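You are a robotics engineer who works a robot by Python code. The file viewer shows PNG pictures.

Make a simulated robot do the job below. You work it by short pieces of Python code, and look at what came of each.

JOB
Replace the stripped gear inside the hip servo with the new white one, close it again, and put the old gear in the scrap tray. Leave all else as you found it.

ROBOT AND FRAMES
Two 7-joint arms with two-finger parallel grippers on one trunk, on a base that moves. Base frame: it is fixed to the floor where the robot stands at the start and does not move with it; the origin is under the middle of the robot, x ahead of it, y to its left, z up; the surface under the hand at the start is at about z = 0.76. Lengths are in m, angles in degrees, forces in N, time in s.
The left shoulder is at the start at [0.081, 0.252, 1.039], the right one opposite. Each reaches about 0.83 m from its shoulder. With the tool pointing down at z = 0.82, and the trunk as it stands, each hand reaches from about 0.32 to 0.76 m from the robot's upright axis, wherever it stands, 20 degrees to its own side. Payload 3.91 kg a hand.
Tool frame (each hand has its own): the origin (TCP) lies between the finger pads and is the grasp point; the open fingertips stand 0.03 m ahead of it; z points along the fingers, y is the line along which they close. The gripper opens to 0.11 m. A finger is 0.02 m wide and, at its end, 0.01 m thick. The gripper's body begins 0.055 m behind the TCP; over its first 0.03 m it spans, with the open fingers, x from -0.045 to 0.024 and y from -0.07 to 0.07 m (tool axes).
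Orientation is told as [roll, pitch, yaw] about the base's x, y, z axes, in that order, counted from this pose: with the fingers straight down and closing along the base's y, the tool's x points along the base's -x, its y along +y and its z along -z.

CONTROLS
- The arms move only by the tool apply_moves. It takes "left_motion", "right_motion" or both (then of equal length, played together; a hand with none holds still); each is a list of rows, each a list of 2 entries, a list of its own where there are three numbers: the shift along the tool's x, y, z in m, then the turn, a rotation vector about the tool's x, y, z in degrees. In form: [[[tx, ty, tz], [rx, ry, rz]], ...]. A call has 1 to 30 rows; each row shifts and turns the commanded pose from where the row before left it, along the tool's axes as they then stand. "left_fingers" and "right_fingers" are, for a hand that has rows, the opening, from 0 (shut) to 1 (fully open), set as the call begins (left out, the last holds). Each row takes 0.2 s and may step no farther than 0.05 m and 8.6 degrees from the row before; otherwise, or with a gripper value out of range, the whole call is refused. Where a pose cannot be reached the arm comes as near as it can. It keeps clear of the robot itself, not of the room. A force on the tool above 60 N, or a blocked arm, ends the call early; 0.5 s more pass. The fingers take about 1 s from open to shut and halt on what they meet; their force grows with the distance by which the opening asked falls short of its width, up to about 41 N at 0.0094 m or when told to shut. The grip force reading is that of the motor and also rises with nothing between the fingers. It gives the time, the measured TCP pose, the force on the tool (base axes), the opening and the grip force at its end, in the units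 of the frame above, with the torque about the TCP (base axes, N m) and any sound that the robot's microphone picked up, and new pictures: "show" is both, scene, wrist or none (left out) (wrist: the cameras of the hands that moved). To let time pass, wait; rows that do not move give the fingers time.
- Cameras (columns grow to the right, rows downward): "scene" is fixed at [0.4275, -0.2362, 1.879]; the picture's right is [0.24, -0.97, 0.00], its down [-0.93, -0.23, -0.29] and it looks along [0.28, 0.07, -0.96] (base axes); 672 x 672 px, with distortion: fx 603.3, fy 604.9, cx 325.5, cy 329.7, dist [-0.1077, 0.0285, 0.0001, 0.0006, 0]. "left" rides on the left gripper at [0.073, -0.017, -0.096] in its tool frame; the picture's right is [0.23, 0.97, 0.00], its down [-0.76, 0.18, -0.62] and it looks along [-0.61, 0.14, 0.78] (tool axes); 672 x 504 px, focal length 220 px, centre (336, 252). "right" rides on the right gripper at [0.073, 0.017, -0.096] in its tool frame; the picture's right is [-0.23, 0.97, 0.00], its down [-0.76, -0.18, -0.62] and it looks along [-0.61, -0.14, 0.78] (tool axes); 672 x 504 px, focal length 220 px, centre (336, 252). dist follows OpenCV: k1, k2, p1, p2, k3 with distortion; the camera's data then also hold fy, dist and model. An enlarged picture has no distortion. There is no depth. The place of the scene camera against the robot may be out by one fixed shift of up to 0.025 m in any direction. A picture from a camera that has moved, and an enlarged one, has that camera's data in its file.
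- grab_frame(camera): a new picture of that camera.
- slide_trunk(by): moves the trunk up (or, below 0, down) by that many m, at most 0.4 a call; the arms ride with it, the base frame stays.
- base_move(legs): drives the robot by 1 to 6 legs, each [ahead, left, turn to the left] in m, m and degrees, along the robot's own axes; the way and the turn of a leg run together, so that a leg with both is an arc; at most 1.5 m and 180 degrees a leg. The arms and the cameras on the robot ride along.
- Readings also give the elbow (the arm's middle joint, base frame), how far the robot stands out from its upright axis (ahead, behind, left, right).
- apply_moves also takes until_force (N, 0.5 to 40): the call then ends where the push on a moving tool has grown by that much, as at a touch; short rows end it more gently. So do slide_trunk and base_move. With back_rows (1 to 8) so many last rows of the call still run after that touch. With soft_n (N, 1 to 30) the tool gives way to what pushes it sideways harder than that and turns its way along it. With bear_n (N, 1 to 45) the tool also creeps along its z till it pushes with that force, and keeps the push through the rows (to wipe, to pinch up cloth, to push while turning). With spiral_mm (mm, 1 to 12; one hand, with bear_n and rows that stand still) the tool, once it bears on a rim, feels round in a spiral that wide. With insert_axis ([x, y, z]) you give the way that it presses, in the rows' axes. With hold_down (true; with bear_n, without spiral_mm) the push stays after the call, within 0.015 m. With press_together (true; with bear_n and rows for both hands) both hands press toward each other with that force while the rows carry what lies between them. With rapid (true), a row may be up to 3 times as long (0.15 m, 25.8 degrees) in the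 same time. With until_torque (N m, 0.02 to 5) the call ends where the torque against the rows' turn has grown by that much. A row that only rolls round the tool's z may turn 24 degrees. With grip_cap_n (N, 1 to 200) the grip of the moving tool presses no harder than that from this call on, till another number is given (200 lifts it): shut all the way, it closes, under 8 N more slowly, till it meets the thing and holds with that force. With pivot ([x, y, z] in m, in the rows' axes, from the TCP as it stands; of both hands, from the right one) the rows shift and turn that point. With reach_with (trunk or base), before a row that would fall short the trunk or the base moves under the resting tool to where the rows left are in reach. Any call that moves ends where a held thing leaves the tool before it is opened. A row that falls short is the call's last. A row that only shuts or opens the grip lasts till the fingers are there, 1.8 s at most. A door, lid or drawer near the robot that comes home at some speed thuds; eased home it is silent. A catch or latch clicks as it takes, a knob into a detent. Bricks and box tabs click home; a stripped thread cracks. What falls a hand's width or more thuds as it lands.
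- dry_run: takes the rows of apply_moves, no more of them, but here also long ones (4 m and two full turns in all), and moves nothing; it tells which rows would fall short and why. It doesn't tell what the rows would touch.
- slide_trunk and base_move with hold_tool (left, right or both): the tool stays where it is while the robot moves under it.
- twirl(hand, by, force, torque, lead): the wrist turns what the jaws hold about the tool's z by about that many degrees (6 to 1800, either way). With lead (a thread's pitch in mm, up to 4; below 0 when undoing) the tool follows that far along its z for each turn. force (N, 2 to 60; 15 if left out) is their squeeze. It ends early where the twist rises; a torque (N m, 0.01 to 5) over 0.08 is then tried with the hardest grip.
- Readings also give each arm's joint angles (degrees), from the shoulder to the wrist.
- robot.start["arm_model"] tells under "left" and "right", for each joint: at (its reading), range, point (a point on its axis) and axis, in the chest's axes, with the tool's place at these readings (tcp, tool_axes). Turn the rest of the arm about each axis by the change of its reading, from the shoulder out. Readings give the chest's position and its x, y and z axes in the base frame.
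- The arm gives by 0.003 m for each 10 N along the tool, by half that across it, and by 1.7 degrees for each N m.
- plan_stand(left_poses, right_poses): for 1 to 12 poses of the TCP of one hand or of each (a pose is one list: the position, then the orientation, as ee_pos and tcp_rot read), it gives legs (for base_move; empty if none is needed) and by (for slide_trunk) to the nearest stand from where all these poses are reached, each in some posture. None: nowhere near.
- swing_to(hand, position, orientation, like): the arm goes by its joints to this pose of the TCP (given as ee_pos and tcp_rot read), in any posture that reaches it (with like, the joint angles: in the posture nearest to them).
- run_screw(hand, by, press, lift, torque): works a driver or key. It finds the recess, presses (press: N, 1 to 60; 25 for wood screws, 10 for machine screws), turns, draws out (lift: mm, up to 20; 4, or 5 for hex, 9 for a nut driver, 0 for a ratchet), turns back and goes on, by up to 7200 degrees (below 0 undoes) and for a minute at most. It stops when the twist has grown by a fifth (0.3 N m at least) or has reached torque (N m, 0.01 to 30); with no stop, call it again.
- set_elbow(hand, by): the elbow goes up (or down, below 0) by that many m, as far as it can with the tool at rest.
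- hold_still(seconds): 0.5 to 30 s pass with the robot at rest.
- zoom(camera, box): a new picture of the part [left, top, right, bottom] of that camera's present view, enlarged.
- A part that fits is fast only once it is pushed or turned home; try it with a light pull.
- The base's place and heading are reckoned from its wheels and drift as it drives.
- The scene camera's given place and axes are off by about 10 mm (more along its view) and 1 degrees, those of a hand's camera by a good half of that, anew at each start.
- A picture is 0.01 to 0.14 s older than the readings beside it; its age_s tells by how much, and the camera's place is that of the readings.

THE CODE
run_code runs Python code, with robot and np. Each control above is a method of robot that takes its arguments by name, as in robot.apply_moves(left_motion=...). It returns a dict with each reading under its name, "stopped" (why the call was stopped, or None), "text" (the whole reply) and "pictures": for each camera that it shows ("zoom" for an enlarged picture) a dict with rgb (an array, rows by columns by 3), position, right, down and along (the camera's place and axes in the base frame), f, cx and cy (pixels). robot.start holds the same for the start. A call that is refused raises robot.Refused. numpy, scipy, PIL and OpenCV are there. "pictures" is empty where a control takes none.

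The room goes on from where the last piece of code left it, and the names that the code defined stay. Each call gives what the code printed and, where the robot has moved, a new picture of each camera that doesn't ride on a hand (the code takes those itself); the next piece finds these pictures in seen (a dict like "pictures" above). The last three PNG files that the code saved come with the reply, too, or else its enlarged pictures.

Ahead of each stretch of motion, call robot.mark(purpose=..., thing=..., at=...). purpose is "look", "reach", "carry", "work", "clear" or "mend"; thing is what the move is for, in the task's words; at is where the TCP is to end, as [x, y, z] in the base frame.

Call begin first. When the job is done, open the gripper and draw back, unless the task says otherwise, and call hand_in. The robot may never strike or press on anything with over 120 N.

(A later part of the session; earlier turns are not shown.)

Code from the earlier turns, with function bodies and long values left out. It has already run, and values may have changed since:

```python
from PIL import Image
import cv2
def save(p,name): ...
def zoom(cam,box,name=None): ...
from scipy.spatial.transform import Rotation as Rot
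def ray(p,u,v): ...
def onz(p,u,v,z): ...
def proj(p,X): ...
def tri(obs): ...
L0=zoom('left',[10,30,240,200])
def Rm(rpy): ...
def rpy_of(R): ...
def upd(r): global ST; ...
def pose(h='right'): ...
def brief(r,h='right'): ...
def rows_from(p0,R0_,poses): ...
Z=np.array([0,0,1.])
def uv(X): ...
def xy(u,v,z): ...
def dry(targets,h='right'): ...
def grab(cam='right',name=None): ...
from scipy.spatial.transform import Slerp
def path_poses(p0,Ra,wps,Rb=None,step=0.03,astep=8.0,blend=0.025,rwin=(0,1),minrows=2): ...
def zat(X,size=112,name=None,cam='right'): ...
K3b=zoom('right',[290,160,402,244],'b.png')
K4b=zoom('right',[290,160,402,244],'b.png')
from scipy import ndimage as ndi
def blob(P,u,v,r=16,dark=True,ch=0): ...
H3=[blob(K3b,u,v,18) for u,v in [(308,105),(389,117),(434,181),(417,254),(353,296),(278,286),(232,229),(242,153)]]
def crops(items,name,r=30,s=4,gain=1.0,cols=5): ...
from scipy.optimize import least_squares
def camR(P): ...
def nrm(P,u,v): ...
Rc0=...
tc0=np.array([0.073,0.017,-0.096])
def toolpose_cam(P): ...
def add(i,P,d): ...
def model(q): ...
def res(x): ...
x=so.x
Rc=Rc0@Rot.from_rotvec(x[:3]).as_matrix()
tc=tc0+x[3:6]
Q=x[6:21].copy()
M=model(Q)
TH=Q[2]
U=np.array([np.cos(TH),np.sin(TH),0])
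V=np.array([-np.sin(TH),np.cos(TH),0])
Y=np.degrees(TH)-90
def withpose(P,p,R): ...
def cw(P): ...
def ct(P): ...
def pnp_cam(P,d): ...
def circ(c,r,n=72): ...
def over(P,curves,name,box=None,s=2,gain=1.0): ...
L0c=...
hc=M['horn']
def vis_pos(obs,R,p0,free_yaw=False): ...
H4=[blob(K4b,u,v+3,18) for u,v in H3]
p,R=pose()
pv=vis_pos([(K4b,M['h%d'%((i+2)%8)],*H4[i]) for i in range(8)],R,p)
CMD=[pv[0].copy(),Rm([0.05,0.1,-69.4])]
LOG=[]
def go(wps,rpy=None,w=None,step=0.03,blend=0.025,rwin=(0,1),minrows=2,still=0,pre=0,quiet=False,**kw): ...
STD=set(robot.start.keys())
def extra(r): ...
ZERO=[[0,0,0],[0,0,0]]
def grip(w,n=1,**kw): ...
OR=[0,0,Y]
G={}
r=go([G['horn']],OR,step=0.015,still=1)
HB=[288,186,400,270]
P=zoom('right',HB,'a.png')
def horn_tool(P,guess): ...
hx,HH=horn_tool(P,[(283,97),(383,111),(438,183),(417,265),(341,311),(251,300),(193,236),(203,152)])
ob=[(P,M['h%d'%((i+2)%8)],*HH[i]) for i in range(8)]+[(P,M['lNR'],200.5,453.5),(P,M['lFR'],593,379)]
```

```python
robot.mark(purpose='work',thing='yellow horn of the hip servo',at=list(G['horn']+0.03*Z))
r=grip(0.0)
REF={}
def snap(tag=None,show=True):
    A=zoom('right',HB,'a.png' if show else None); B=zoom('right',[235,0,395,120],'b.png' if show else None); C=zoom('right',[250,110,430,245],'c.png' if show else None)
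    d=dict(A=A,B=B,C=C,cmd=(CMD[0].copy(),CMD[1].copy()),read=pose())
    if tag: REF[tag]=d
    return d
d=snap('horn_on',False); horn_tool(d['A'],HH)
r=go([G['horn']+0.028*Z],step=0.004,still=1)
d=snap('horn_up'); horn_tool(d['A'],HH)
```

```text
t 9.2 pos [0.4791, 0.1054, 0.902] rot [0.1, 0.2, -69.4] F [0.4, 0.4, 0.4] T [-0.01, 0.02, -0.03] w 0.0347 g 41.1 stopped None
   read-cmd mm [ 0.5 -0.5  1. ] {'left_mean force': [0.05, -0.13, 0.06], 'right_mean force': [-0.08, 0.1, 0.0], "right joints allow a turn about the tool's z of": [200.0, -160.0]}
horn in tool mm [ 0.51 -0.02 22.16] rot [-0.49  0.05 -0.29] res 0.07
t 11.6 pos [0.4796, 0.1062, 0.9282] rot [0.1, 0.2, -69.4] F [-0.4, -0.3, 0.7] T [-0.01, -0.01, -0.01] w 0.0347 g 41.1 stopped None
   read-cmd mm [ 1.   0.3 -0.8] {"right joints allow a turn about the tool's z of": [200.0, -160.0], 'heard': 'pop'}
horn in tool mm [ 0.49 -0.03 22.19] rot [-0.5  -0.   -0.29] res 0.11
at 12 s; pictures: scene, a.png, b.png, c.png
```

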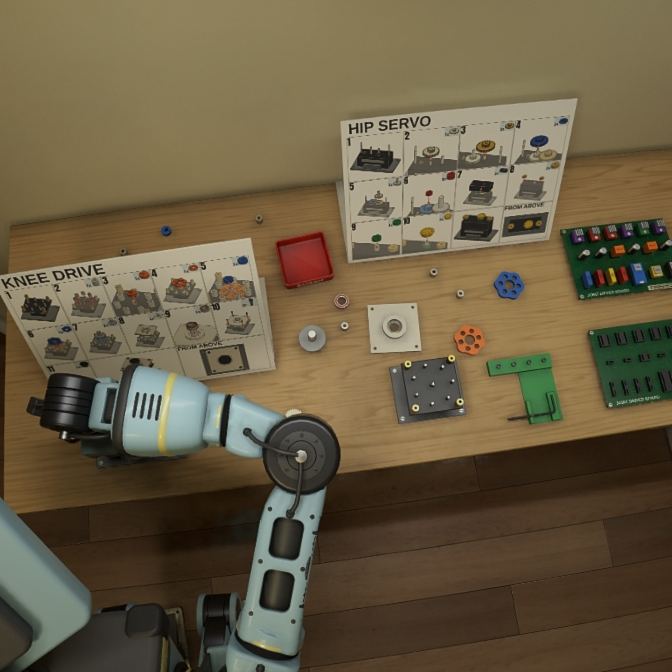

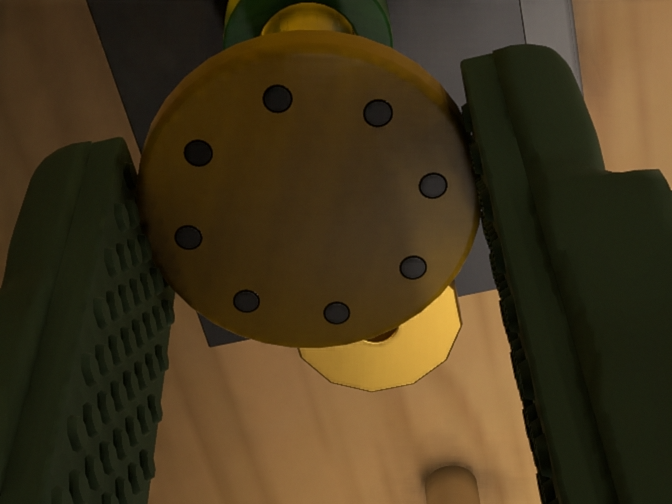

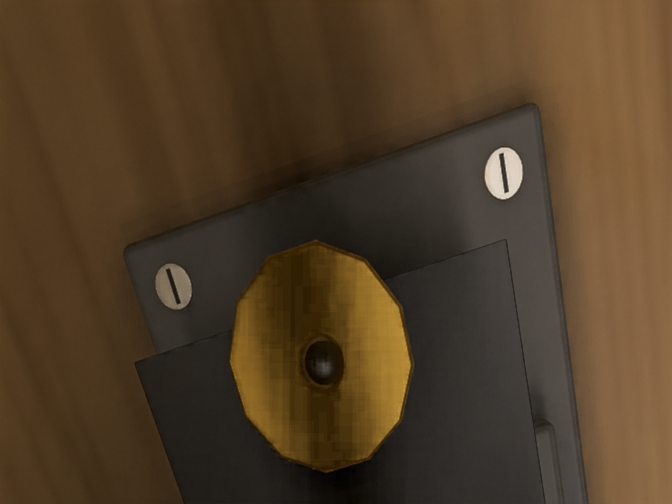

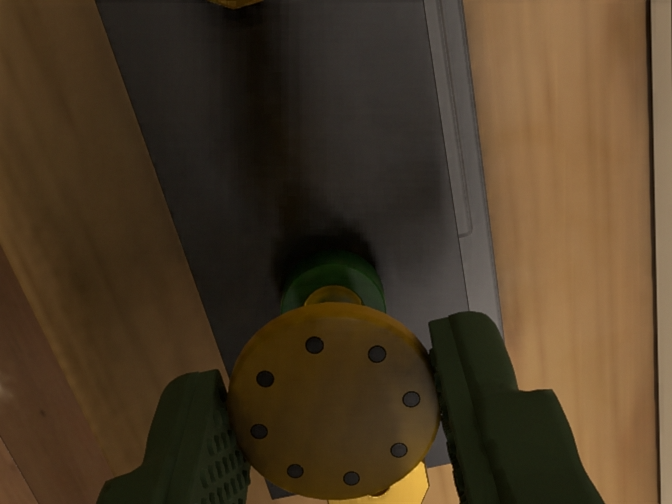

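```python
SP=dict(horn=(0.42,-0.41),green=(0.42,-0.365),nutR=(0.42,-0.325),blue=(0.42,-0.275),out=(0.42,-0.215),old=(0.42,-0.465),brass=(0.505,-0.285),lid=(0.52,-0.44),nutL=(0.52,0.085),red=(0.44,0.085))
def spot(n,z): return xy(*SP[n],z)
def dryc(targets):
    r=robot.dry_run(right_motion=rows_from(*CMD,[(np.array(p),Rm(OR)) for p in targets])); print(r['text'])
dryc([t for n in SP for t in (spot(n,0.90),spot(n,0.793),spot(n,0.90))])
robot.mark(purpose='carry',thing='yellow horn of the hip servo',at=list(spot('horn',0.797)))
r=go([xy(0.47,-0.16,0.929),spot('horn',0.90),spot('horn',0.812)],step=0.04,blend=[0.05,0.06],still=1)
grab('right','a.png'); zoom('scene',[230,380,390,500],'b.png')
```

```text
every row is in reach
t 15.3 pos [0.5379, -0.2311, 0.81] rot [0.1, 0.2, -69.4] F [-0.4, -0.4, -0.6] T [0.0, 0.0, 0.01] w 0.0347 g 40.8 stopped None
   read-cmd mm [-0.7  2.2 -2. ] {"right joints allow a turn about the tool's z of": [220.0, -120.0]}
at 15 s; pictures: scene, a.png, b.png
```

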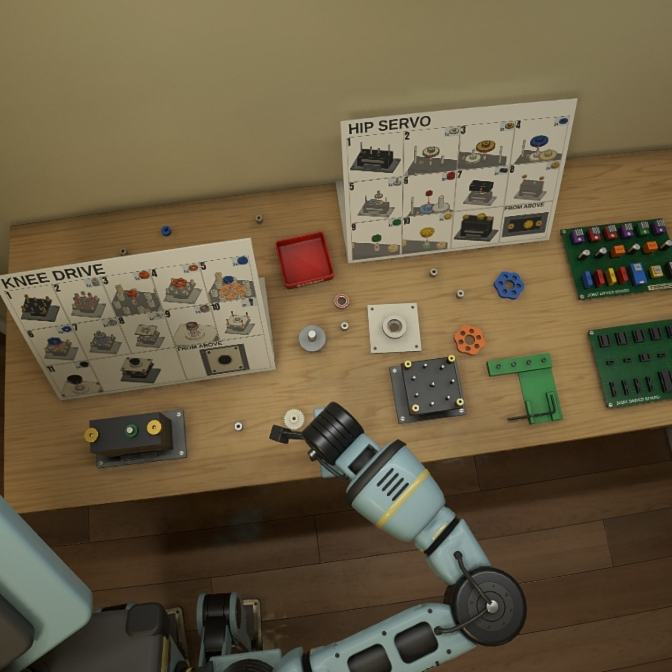

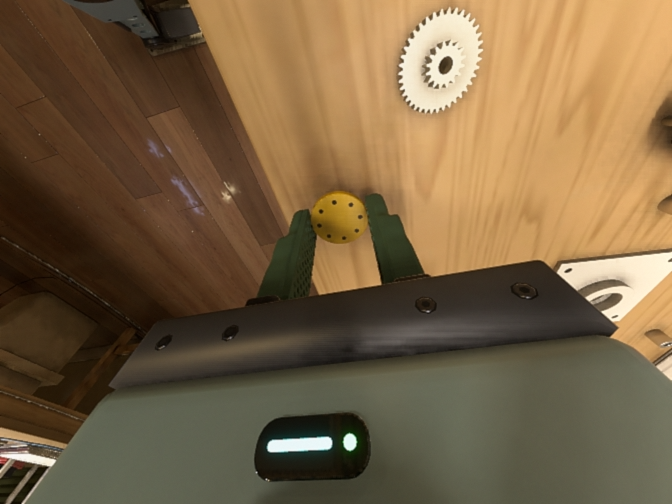

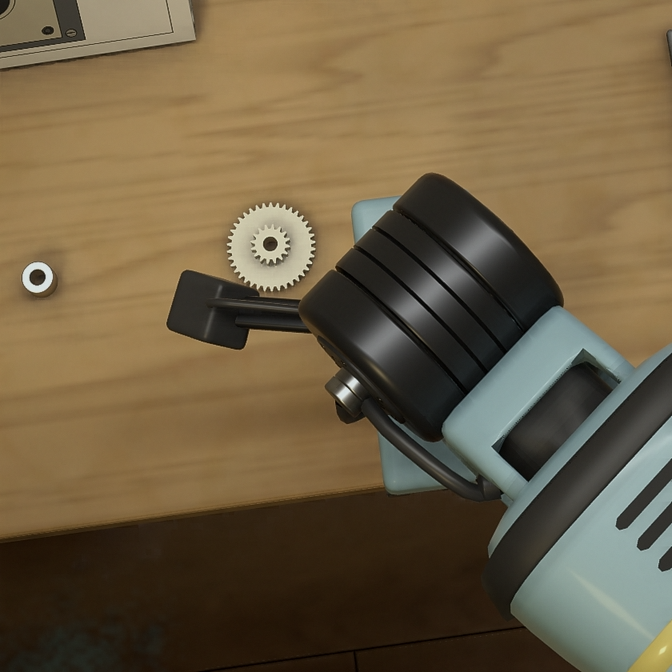

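```python
NG1=zoom('right',[365,0,525,120],'b.png'); 
r=go([spot('horn',0.790)],step=0.004,until_force=3); print(r['text'])
d=snap('horn_down',False); horn_tool(d['A'],HH); save(d['A'],'a.png'); print(toolpose_cam(d['A'])[0],spot('horn',0))
```

```text
t 17.2 pos [0.5376, -0.2332, 0.7957] rot [0.1, 0.2, -69.4] F [0.1, -0.1, 0.6] T [0.01, 0.06, 0.0] w 0.0347 g 40.9 stopped stopped in row 7 (right hand): the force on the tool changed by as much as was asked; the commanded pose now lies on the row's line, as far along as the tool got
   read-cmd mm [0. 0. 0.] {"right joints allow a turn about the tool's z of": [220.0, -120.0], 'stopped in row 7 (right hand)': "the force on the tool changed by as much as was asked; the commanded pose now lies on the row's line, as far along as the tool got"}
time: 17.2
left_ee_pos: [0.2866, 0.4998, 1.0261]
left_tcp_rot: [0.0, 0.0, 21.1]
left_wrist_force: [0.7, 0.4, -0.8]
left_ft_torque: [-0.03, 0.02, -0.03]
left_grip_width: 0.11
left_grasp_force: 0.0
left_joint angles: [135.0, 65.8, -72.0, 108.6, 104.7, -115.0, 46.9]
left_elbow: [0.0246, 0.5915, 1.0814]
right_ee_pos: [0.5376, -0.2332, 0.7957]
right_tcp_rot: [0.1, 0.2, -69.4]
right_wrist_force: [0.1, -0.1, 0.6]
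right_ft_torque: [0.01, 0.06, 0.0]
right_grip_width: 0.0347
right_grasp_force: 40.9
right_joint angles: [124.2, 81.1, -100.3, 119.1, -94.6, 81.3, -51.2]
right_elbow: [0.3569, -0.4814, 1.0351]
right joints allow a turn about the tool's z of: [220.0, -120.0]
trunk travel left (down, up): [-0.299, 0.215]
robot x, y, heading: [0.0015, 0.0007, 21.2]
stands out: [0.5, 0.316, 0.617, 0.645]
chest position: [0.0594, 0.0225, 1.049]
chest axes: [[0.7767, 0.2988, -0.5544], [-0.3591, 0.9333, -0.0001], [0.5174, 0.1992, 0.8322]]
stopped in row 7 (right hand): the force on the tool changed by as much as was asked; the commanded pose now lies on the row's line, as far along as the tool got
horn in tool mm [ 0.5  -0.02 22.17] rot [-0.57 -0.03 -0.32] res 0.08
[ 0.5365 -0.2348  0.7966] [ 0.5386 -0.2333  0.    ]
at 17 s; pictures: scene, b.png, a.png
```

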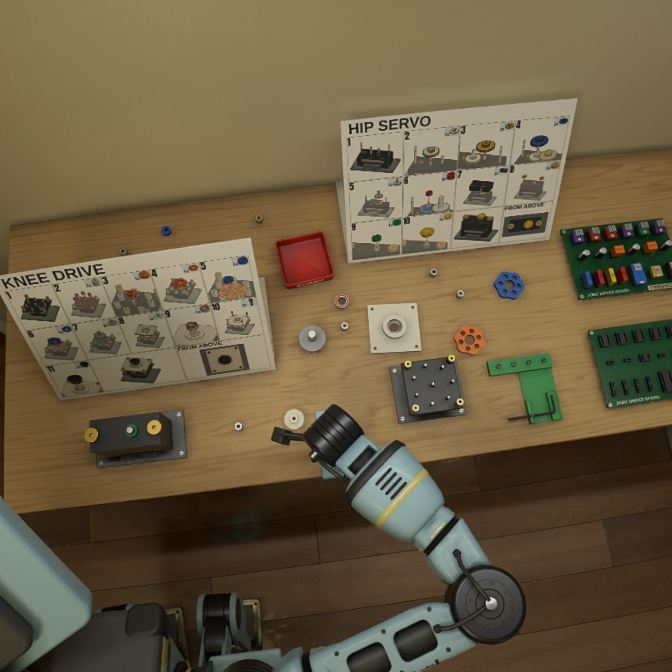

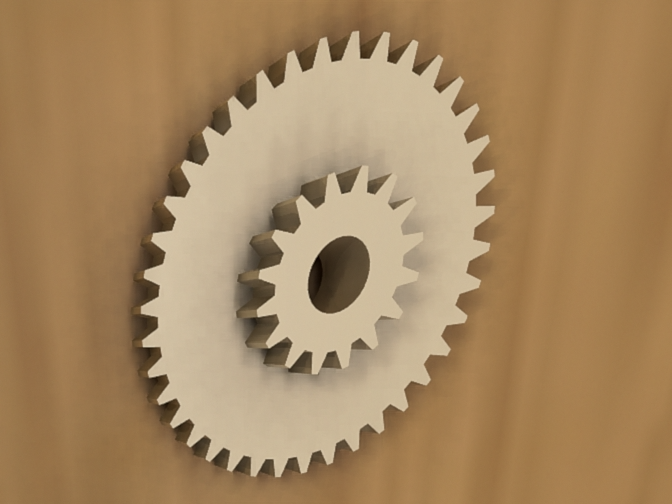

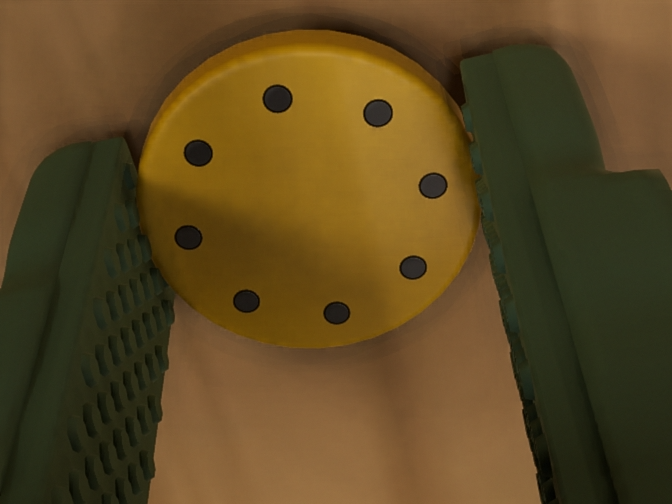

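```python
CMD[0]=spot('horn',0.796); CMD[1]=Rm(OR); PUT={'horn':CMD[0].copy()}
def go(wps,rpy=None,w=None,step=0.03,blend=0.025,rwin=(0,1),minrows=2,still=0,pre=0,quiet=False,**kw):
    p,R=CMD
    Rb=Rm(rpy) if rpy is not None else R
    ps=[(p,R)]*pre+path_poses(p,R,wps,Rb,step=step,blend=blend,rwin=rwin,minrows=minrows); ps+=[ps[-1]]*still
    a={'right_motion':rows_from(p,R,ps)}; a.update(kw)
    if w is not None: a['right_fingers']=float(min(1,w/0.11))
    r=upd(robot.apply_moves(**a))
    if r['stopped']:
        q=np.array(r['right_ee_pos']); allp=[(p,R)]+ps; best=None
        for (a0,A0),(a1,A1) in zip(allp[:-1],allp[1:]):
            dd=a1-a0; t=np.clip((q-a0)@dd/max(dd@dd,1e-12),0,1); c=a0+t*dd; e=np.linalg.norm(q-c)
            if best is None or e<best[0]: best=(e,c,Slerp([0,1],Rot.from_matrix([A0,A1]))(t).as_matrix())
        CMD[0],CMD[1]=best[1],best[2]
    else: CMD[0],CMD[1]=ps[-1][0].copy(),Rb
    LOG.append((CMD[0].copy(),rpy_of(CMD[1]),r['right_ee_pos'],r['right_tcp_rot']))
    if not quiet:
        brief(r); print('   read-cmd mm',((np.array(r['right_ee_pos'])-CMD[0])*1e3).round(1),extra(r))
    return r
def extra(r): return {k:v for k,v in r.items() if k not in STD and not k.startswith(('right joints','stopped in','left'))}
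robot.mark(purpose='clear',thing='yellow horn of the hip servo',at=list(spot('horn',0.83)))
grip(0.046); REF['horn_rel']=snap(None,False); horn_tool(REF['horn_rel']['A'],HH)
G['green']=np.array([hc[0],hc[1],0.8885])
robot.mark(purpose='reach',thing='green spacer of the hip servo',at=list(G['green']))
r=go([spot('horn',0.90),xy(0.47,-0.16,0.935),G['green']+0.045*Z,G['green']+0.004*Z],step=0.04,blend=[0.06,0.05,0.025],still=1)
d=snap('green_pre')
```

```text
t 17.8 pos [0.5375, -0.2332, 0.7957] rot [0.1, 0.2, -69.4] F [-0.3, 0.7, -0.4] T [0.01, -0.01, 0.03] w 0.0465 g 0.0 stopped None
   read-cmd mm [-1.1  0.1 -0.3] {'right_mean force': [0.12, -0.02, 0.49]}
horn in tool mm [ 0.51  0.11 22.26] rot [ 0.06 -0.06 -0.32] res 0.13
t 21.6 pos [0.4793, 0.1067, 0.8927] rot [0.1, 0.2, -69.4] F [0.3, 0.7, -0.1] T [0.03, -0.02, 0.03] w 0.0465 g 0.1 stopped None
   read-cmd mm [0.7 0.8 0.2] {}
at 22 s; pictures: scene, a.png, b.png, c.png
```

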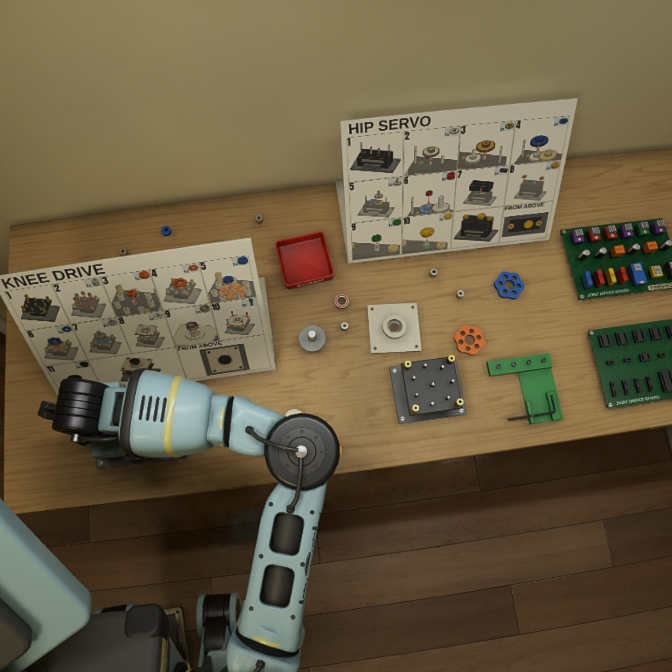

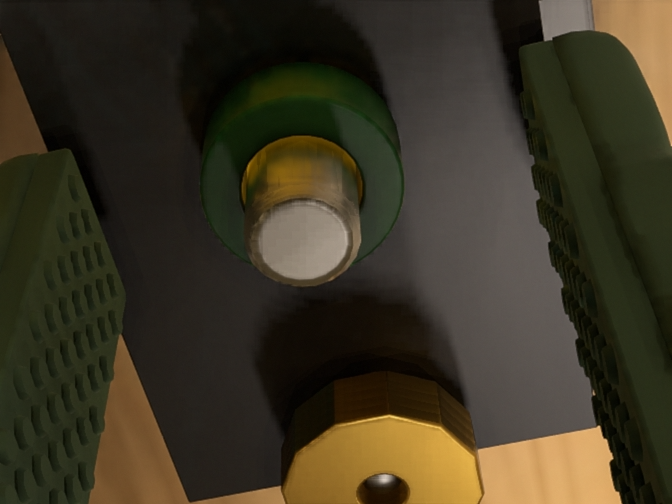

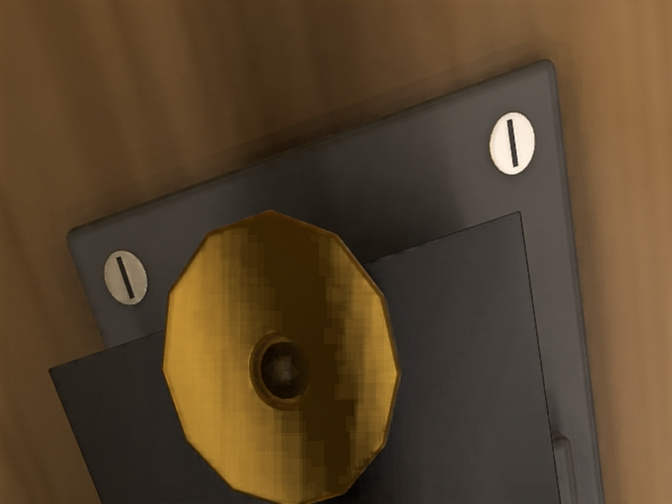

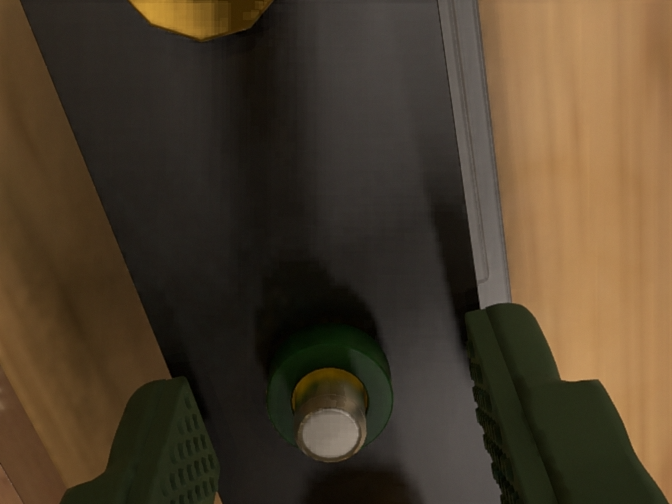

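```python
def screw(P,u,v,r=42):
    im=P['rgb'].astype(float).mean(2); u0,v0=int(u),int(v); y0,x0=max(v0-r,0),max(u0-r,0)
    a=im[y0:v0+r+1,x0:u0+r+1]; lo,hi=np.percentile(a,25),np.percentile(a,93); m=(a>(lo+hi)/2)
    m=cv2.morphologyEx(m.astype(np.uint8),cv2.MORPH_CLOSE,np.ones((9,9),np.uint8)); lab,n=ndi.label(m)
    k=lab[v0-y0,u0-x0] or 1+int(np.argmax(ndi.sum(m,lab,range(1,n+1))))
    c=cv2.findContours((lab==k).astype(np.uint8),cv2.RETR_EXTERNAL,cv2.CHAIN_APPROX_NONE)[0][0]
    (a_,b_),ax,_=cv2.fitEllipse(c); return a_+x0+.5,b_+y0+.5
def locate(d,extra_obs=(),verbose=True):
    B=d['B']; p,R=d['cmd']; R=Rm([0.05,0.05,rpy_of(R)[2]-0.3]); Bw=withpose(B,p,R); ob=[]
    for k in('sNL','sFL'):
        u,v=proj(Bw,M[k])[0]
        if 20<u<650 and 25<v<480: ob.append((B,M[k],*screw(B,u,v)))
    ob+=list(extra_obs)
    q,yw,e=vis_pos(ob,R,p,len(ob)>2)
    if verbose: print('vis',q,'vis-cmd uvz mm',(uv(q-p)*1e3).round(2),'yaw',round(yw,2),'res',round(e,2),[(round(o[2],1),round(o[3],1)) for o in ob])
    return q
def fitcirc(P,c,r,ang=(0,360),win=8,fit='xyr',sign=0,n=90,iters=3,ch=None):
    # P must be in the frame in which c is given; the circle is level
    im=P['rgb'].astype(float); im=ndi.gaussian_filter(im,(1,1,0)); c=np.array(c,float); a=np.radians(np.linspace(ang[0],ang[1],n,endpoint=False))
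    D=np.stack([np.cos(a),np.sin(a),0*a],1)
    for it in range(iters):
        q=proj(P,c+r*D); q2=proj(P,c+(r+1e-4)*D); nn=q2-q; nn/=np.linalg.norm(nn,axis=1)[:,None]
        ts=np.arange(-win,win+.01,.25); pts=q[:,None,:]+ts[None,:,None]*nn[:,None,:]
        pr=np.stack([ndi.map_coordinates(im[...,k],[pts[...,1]-.5,pts[...,0]-.5],order=1,mode='nearest') for k in range(3)],-1)
        g=np.gradient(pr,axis=1); g=np.linalg.norm(g,axis=2) if sign==0 else sign*(g.mean(2) if ch is None else g@np.array(ch))
        k=g.argmax(1); E=pts[np.arange(n),k]; wt=np.minimum(1,g.max(1)/np.median(g.max(1)))
        rays=np.array([ray(P,*e)[1] for e in E]); o=np.array(P['position'])
        def f(y):
            z=y[2] if 'z' in fit else c[2]; rr=y[3] if 'r' in fit else r
            X=o+rays*((z-o[2])/rays[:,2])[:,None]; return np.r_[wt*(np.linalg.norm(X[:,:2]-y[:2],axis=1)-rr)*1e4,(y[2]-c[2])*1e-3,(y[3]-r)*1e-3]
        s=least_squares(f,[*c,r],loss='soft_l1',f_scale=0.7,x_scale=1e-3); c=np.array([s.x[0],s.x[1],s.x[2] if 'z' in fit else c[2]]); r=s.x[3] if 'r' in fit else r; win=max(3,win*0.6)
    print('circle mm',(c*1e3).round(2),'r',round(r*1e3,2),'med res mm',round(np.median(np.abs(s.fun))/10,3)); return c,r
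locate(REF['horn_on']); locate(REF['horn_up'])
q=locate(d); q=locate(d,[(d['A'],M['lNR'],190.5,501.5),(d['B'],M['lNL'],49.5,369.5),(d['B'],M['lFL'],520.5,211.5)])
At=ct(d['A'])
zg=q[2]-0.866; c0=onz(At,303,190,zg); cg,rg=fitcirc(At,c0,0.0105,win=10)
zs=q[2]-0.877; c1=onz(At,303,240,zs); cs,rs=fitcirc(At,c1,0.0045,sign=-1)
over(At,[circ(cg,rg),circ(cs,rs),circ([cg[0],cg[1],q[2]-.8562],rg),circ(cg,0.0064)],'a.png',box=(150,30,450,330),s=3,gain=1.6)
```

```text
vis [0.4783 0.1055 0.9022] vis-cmd uvz mm [-0.48 -0.29  1.2 ] yaw -0.0 res 0.19 [(142.1, 273.8), (514.2, 144.6)]
vis [0.4782 0.1064 0.9296] vis-cmd uvz mm [-0.21  0.59  0.56] yaw -0.0 res 0.18 [(173.8, 286.6), (503.8, 173.4)]
vis [0.4791 0.1065 0.8931] vis-cmd uvz mm [0.64 0.4  0.57] yaw -0.0 res 0.14 [(125.9, 277.7), (512.4, 143.6)]
vis [0.479  0.1064 0.8932] vis-cmd uvz mm [0.49 0.26 0.65] yaw -0.08 res 1.32 [(125.9, 277.7), (512.4, 143.6), (190.5, 501.5), (49.5, 369.5), (520.5, 211.5)]
circle mm [ 0.23 -0.78 27.15] r 10.78 med res mm 0.106
circle mm [ 0.77 -0.61 16.15] r 4.5 med res mm 0.031
at 22 s; pictures: a.png
```

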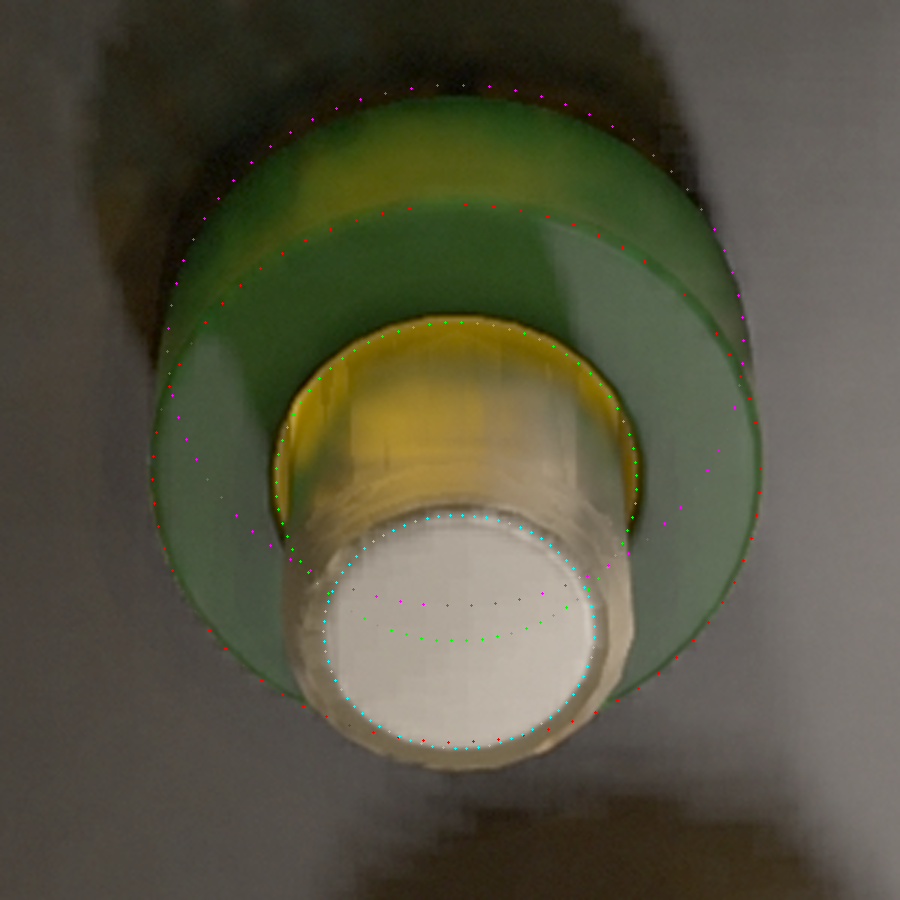

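```python
Sx=seen['scene']
P=zoom('right',[318,196,360,238],'a.png')
over(REF['horn_up']['C'],[],'b.png',box=(260,230,410,340),s=6,gain=1.6)
```

```text
at 22 s; pictures: a.png, b.png
```

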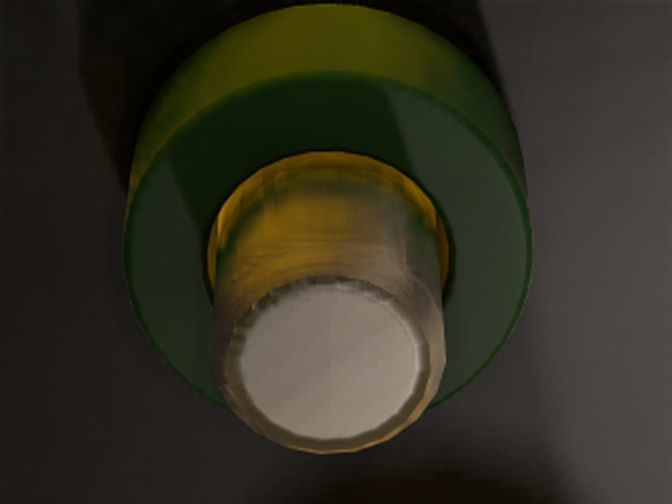

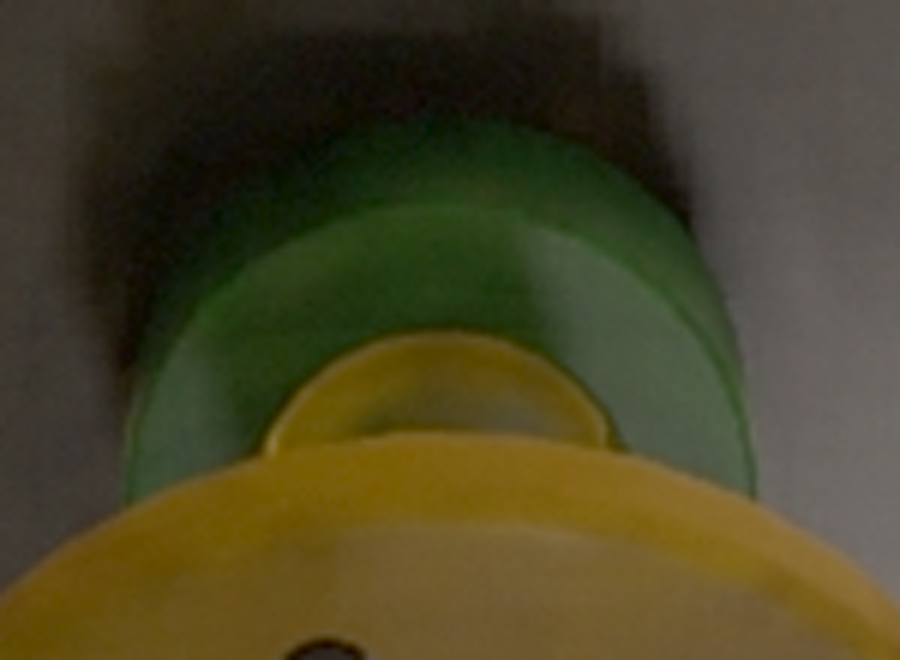

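```python
G['green']=G['green']-0.0006*U-0.0003*V
go([G['green']],step=0.004)
grip(0.0,grip_cap_n=25)
d=snap('green_on',False); q=locate(d); At=ct(d['A']); zg=q[2]-0.8655
cg,rg=fitcirc(At,[0,0,zg],0.0108,win=10); cs,rs=fitcirc(At,[0,0,q[2]-0.8765],0.0045,sign=-1,win=12)
robot.mark(purpose='carry',thing='green spacer of the hip servo',at=list(spot('green',0.795)))
go([G['green']+0.030*Z],step=0.008,still=1)
d=snap('green_up'); q=locate(d); At=ct(d['A']); fitcirc(At,cg,0.0108,win=10)
```

```text
t 22.4 pos [0.4793, 0.106, 0.8874] rot [0.1, 0.2, -69.2] F [-0.1, 0.3, -0.1] T [-0.02, 0.02, -0.04] w 0.0465 g 0.0 stopped None
   read-cmd mm [ 1.2  0.6 -1.1] {}
t 23.5 pos [0.4794, 0.1059, 0.8876] rot [-0.1, 0.2, -69.5] F [-0.7, -0.3, 0.5] T [0.01, 0.01, -0.03] w 0.0207 g 18.7 stopped None
   read-cmd mm [ 1.3  0.5 -0.9] {'right_mean force': [-0.06, 0.04, 0.17]}
vis [0.4783 0.1057 0.8896] vis-cmd uvz mm [0.24 0.23 1.12] yaw -0.0 res 0.04 [(124.8, 271.5), (519.2, 134.4)]
circle mm [ 0.59 -0.06 24.12] r 10.96 med res mm 0.096
circle mm [ 1.03  0.28 13.12] r 4.5 med res mm 0.03
t 25.1 pos [0.4785, 0.1054, 0.9179] rot [-0.1, 0.2, -69.5] F [-0.2, 0.2, 0.7] T [-0.01, 0.0, 0.04] w 0.0206 g 24.4 stopped None
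   read-cmd mm [ 0.4 -0.  -0.6] {}
vis [0.4777 0.1052 0.9194] vis-cmd uvz mm [-0.5  -0.02  0.88] yaw -0.0 res 0.05 [(165.2, 277.3), (510.9, 158.3)]
circle mm [ 0.61 -0.19 24.12] r 10.83 med res mm 0.108
at 25 s; pictures: scene, a.png, b.png, c.png
```

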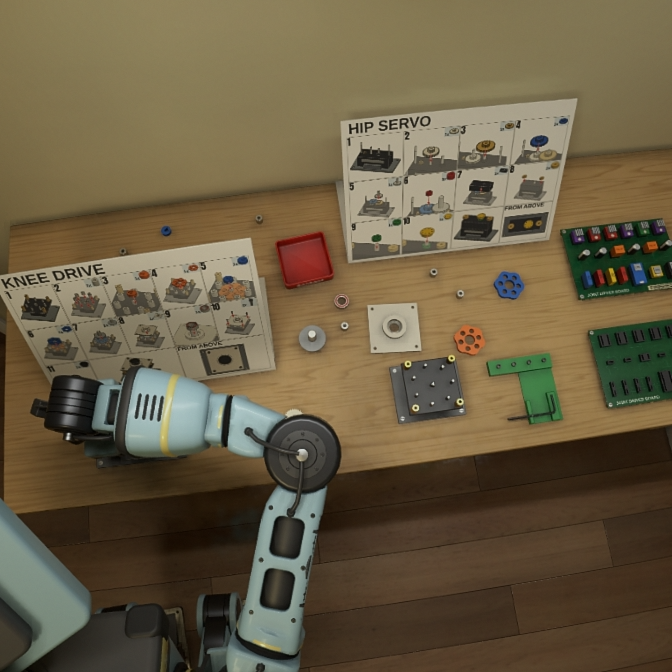

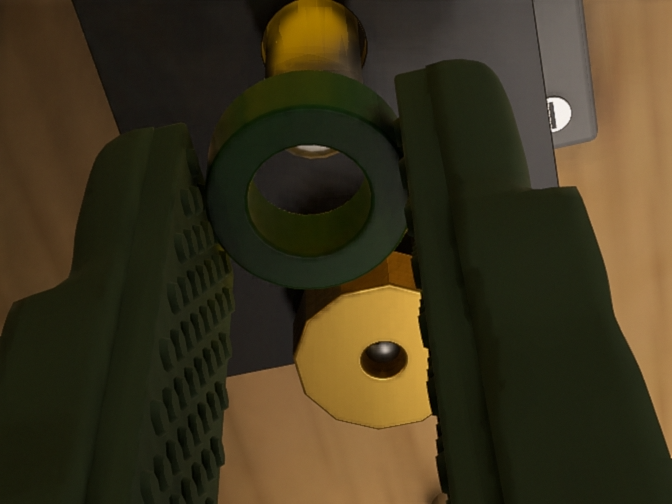

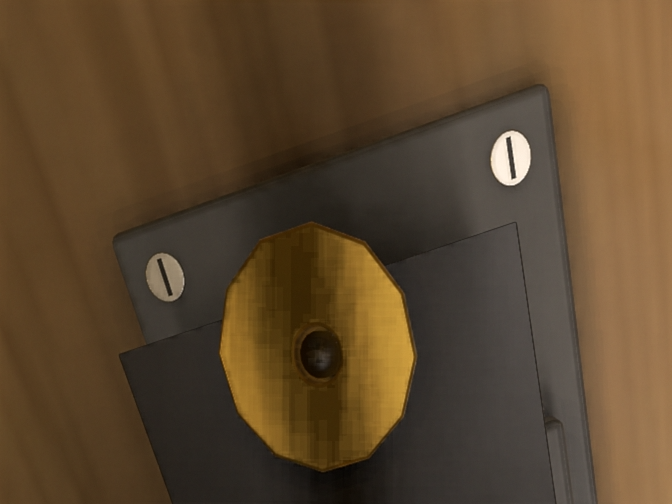

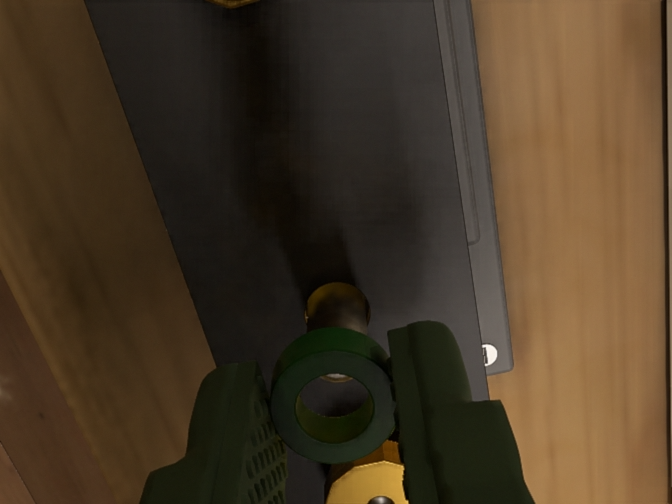

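```python
def setdown(n,zexp,via,wrel,thing,mg=0.007):
    robot.mark(purpose='carry',thing=thing,at=list(spot(n,zexp)))
    go(via+[spot(n,zexp+mg)],OR,step=0.04,blend=0.05)
    r=go([spot(n,zexp-0.005)],step=0.004,until_force=3)
    if not r['stopped']: print('NO TOUCH'); return False
    PUT[n]=CMD[0].copy(); REF[n+'_down']=snap(None,False)
    robot.mark(purpose='clear',thing=thing,at=list(spot(n,zexp+0.04)))
    grip(wrel); REF[n+'_rel']=snap(None,False); return True
if setdown('green',0.7945,[xy(0.47,-0.16,0.925),spot('green',0.89)],0.036,'green spacer of the hip servo'):
    save(REF['green_rel']['A'],'c.png')
    G['nutR']=np.array([*M['nR'][:2],0.889])-0.0003*U
    robot.mark(purpose='reach',thing='right thumb nut of the hip servo',at=list(G['nutR']))
    go([spot('green',0.89),xy(0.47,-0.18,0.925),G['nutR']+0.035*Z,G['nutR']+0.002*Z],step=0.04,blend=[0.05,0.04,0.02],still=1)
    d=snap('nutR_pre',False); q=locate(d); save(d['A'],'a.png'); save(d['C'],'b.png')
    At=ct(d['A']); cn,rn=fitcirc(At,[0,0,q[2]-0.869],0.012,win=12)
```

```text
t 28.3 pos [0.5223, -0.1925, 0.8033] rot [0.0, 0.1, -69.3] F [0.4, -0.4, -0.4] T [0.03, 0.01, 0.02] w 0.0206 g 24.0 stopped None
   read-cmd mm [-0.2 -1.3  1.8] {}
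t 29.8 pos [0.522, -0.1922, 0.7923] rot [0.1, 0.2, -69.4] F [0.0, -0.3, 0.2] T [0.0, -0.02, 0.02] w 0.0206 g 24.1 stopped stopped in row 5 (right hand): the force on the tool changed by as much as was asked; the commanded pose now lies on the row's line, as far along as the tool got
   read-cmd mm [-0.5 -1.   0. ] {}
t 30.4 pos [0.522, -0.1922, 0.7922] rot [0.1, 0.2, -69.4] F [-1.3, -0.1, 0.3] T [0.01, 0.04, 0.0] w 0.0357 g 0.1 stopped None
   read-cmd mm [-0.5 -1.  -0.1] {'right_mean force': [-0.33, -0.14, -0.07]}
t 33.6 pos [0.4929, 0.0698, 0.8912] rot [0.1, 0.2, -69.4] F [-0.3, 0.8, -0.3] T [-0.01, 0.02, -0.01] w 0.0357 g 0.1 stopped None
   read-cmd mm [0.  2.1 0.2] {}
vis [0.4929 0.0677 0.891 ] vis-cmd uvz mm [0. 0. 0.] yaw 0.0 res 0.0 []
circle mm [-0.47 -0.34 22.  ] r 12.03 med res mm 0.092
at 34 s; pictures: scene, c.png, a.png, b.png
```

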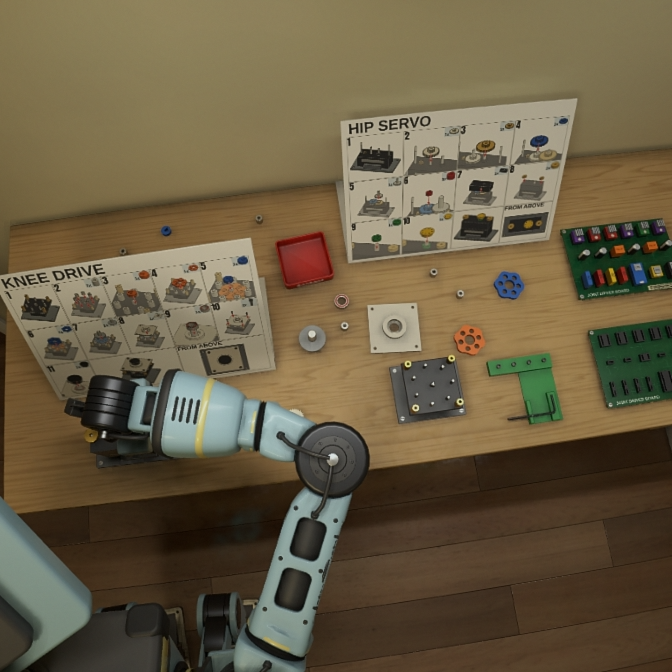

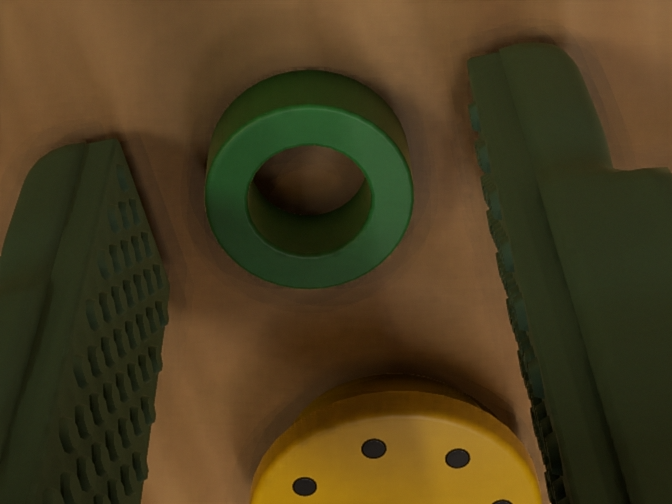

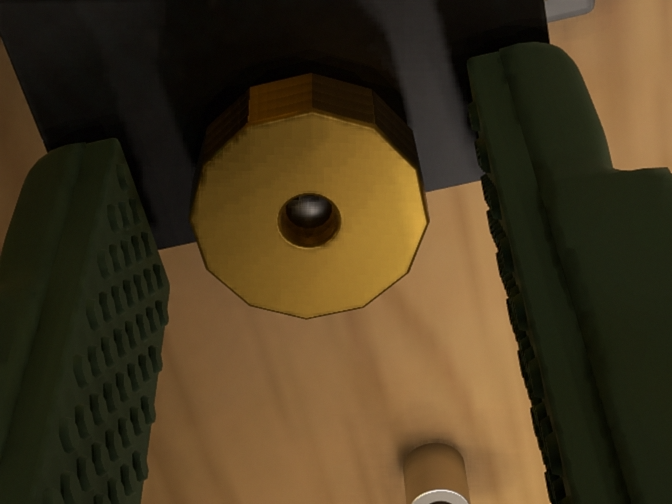

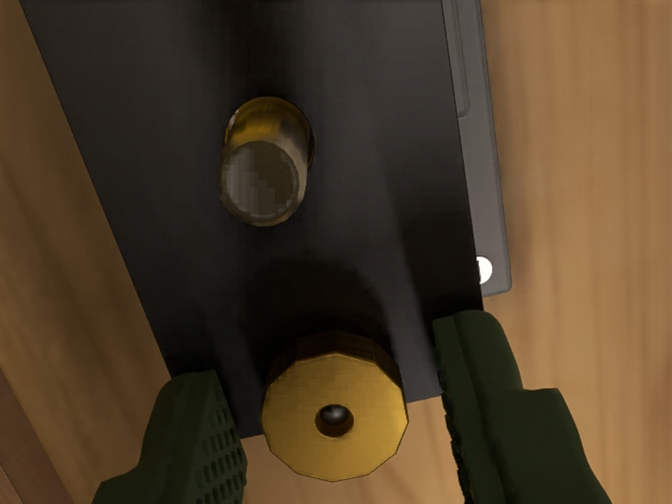

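```python
robot.mark(purpose='work',thing='right thumb nut of the hip servo',at=list(CMD[0]+0.006*Z))
r=upd(robot.twirl(hand='right',by=-720,force=25,torque=0.5,lead=-1.0)); brief(r); print(r['text'])
d=snap('nutR_t1',False); save(d['A'],'a.png'); save(d['C'],'b.png'); grab('right','c.png')
```

```text
t 90.3 pos [0.4938, 0.0686, 0.8935] rot [-0.5, 0.5, -69.1] F [0.5, 0.0, -0.6] T [0.06, -0.02, 0.01] w 0.037 g 0.0 stopped None
time: 90.3
left_ee_pos: [0.2868, 0.4997, 1.0262]
left_tcp_rot: [0.0, 0.0, 21.1]
left_wrist_force: [-0.2, 0.7, -0.4]
left_mean force: [-0.37, 0.19, 0.01]
left_ft_torque: [0.03, -0.02, 0.02]
left_grip_width: 0.11
left_grasp_force: 0.0
left_joint angles: [136.3, 66.0, -73.7, 108.7, 105.0, -114.3, 46.7]
left_elbow: [0.025, 0.593, 1.0816]
right_ee_pos: [0.4938, 0.0686, 0.8935]
right_tcp_rot: [-0.5, 0.5, -69.1]
right_wrist_force: [0.5, 0.0, -0.6]
right_mean force: [-0.1, 0.15, -0.03]
right_ft_torque: [0.06, -0.02, 0.01]
right_grip_width: 0.037
right_grasp_force: 0.0
right_joint angles: [113.7, 29.6, -69.9, 106.7, -93.7, 106.4, -14.8]
right_elbow: [0.4953, -0.229, 0.9967]
trunk travel left (down, up): [-0.299, 0.215]
robot x, y, heading: [0.0015, 0.0007, 21.2]
stands out: [0.542, 0.316, 0.617, 0.462]
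chest position: [0.0602, 0.0228, 1.0492]
chest axes: [[0.7769, 0.2989, -0.5541], [-0.3591, 0.9333, 0.0], [0.5171, 0.199, 0.8325]]
fingers rolled: -720.0
strokes: 6
at 90 s; pictures: scene, a.png, b.png, c.png
```

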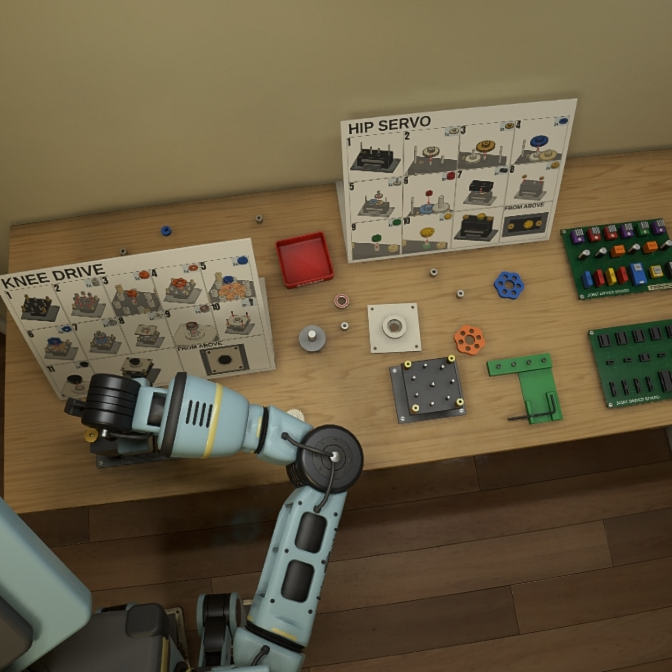

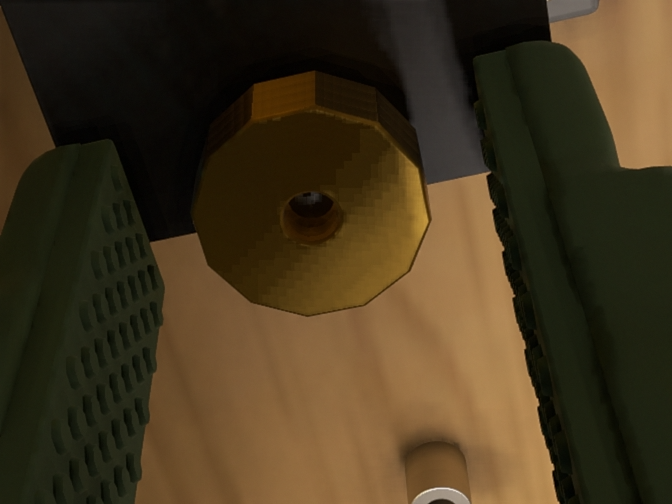

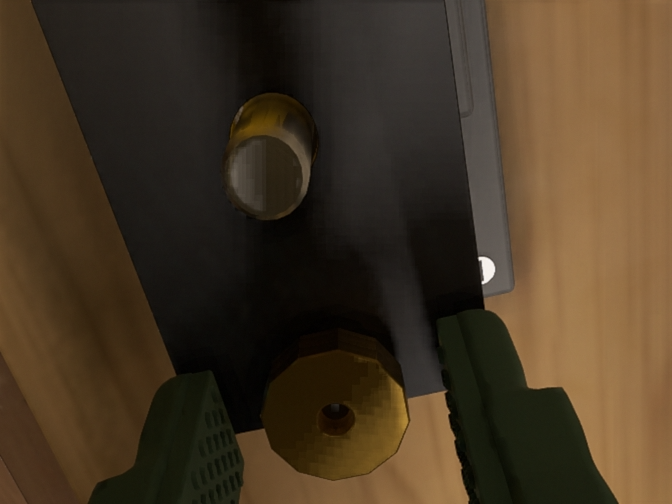

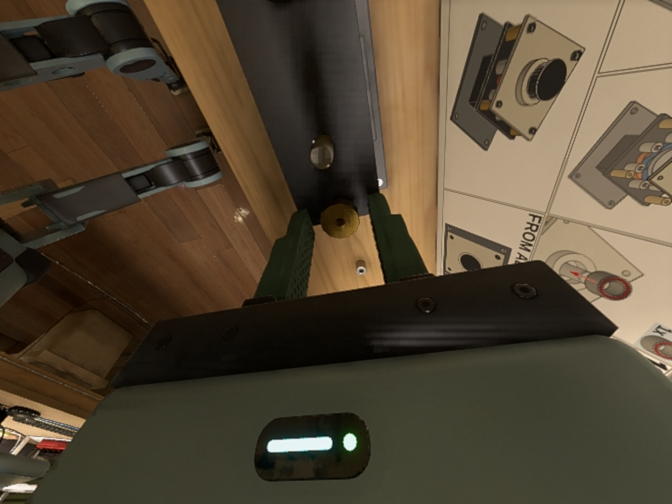

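```python
r=upd(robot.twirl(hand='right',by=-1800,force=25,torque=0.5,lead=-1.0)); brief(r); print(extra(r))
d=snap('nutR_t2',False); save(d['A'],'a.png'); save(d['C'],'b.png'); grab('right','c.png')
```

```text
t 147.5 pos [0.4942, 0.0681, 0.8996] rot [0.6, 0.7, 60.9] F [0.6, 0.2, 0.8] T [-0.01, -0.02, -0.03] w 0.0231 g 24.0 stopped it has come off its thread and is still held
{'fingers rolled': -850.0, 'strokes': 6}
at 147 s; pictures: scene, a.png, b.png, c.png
```

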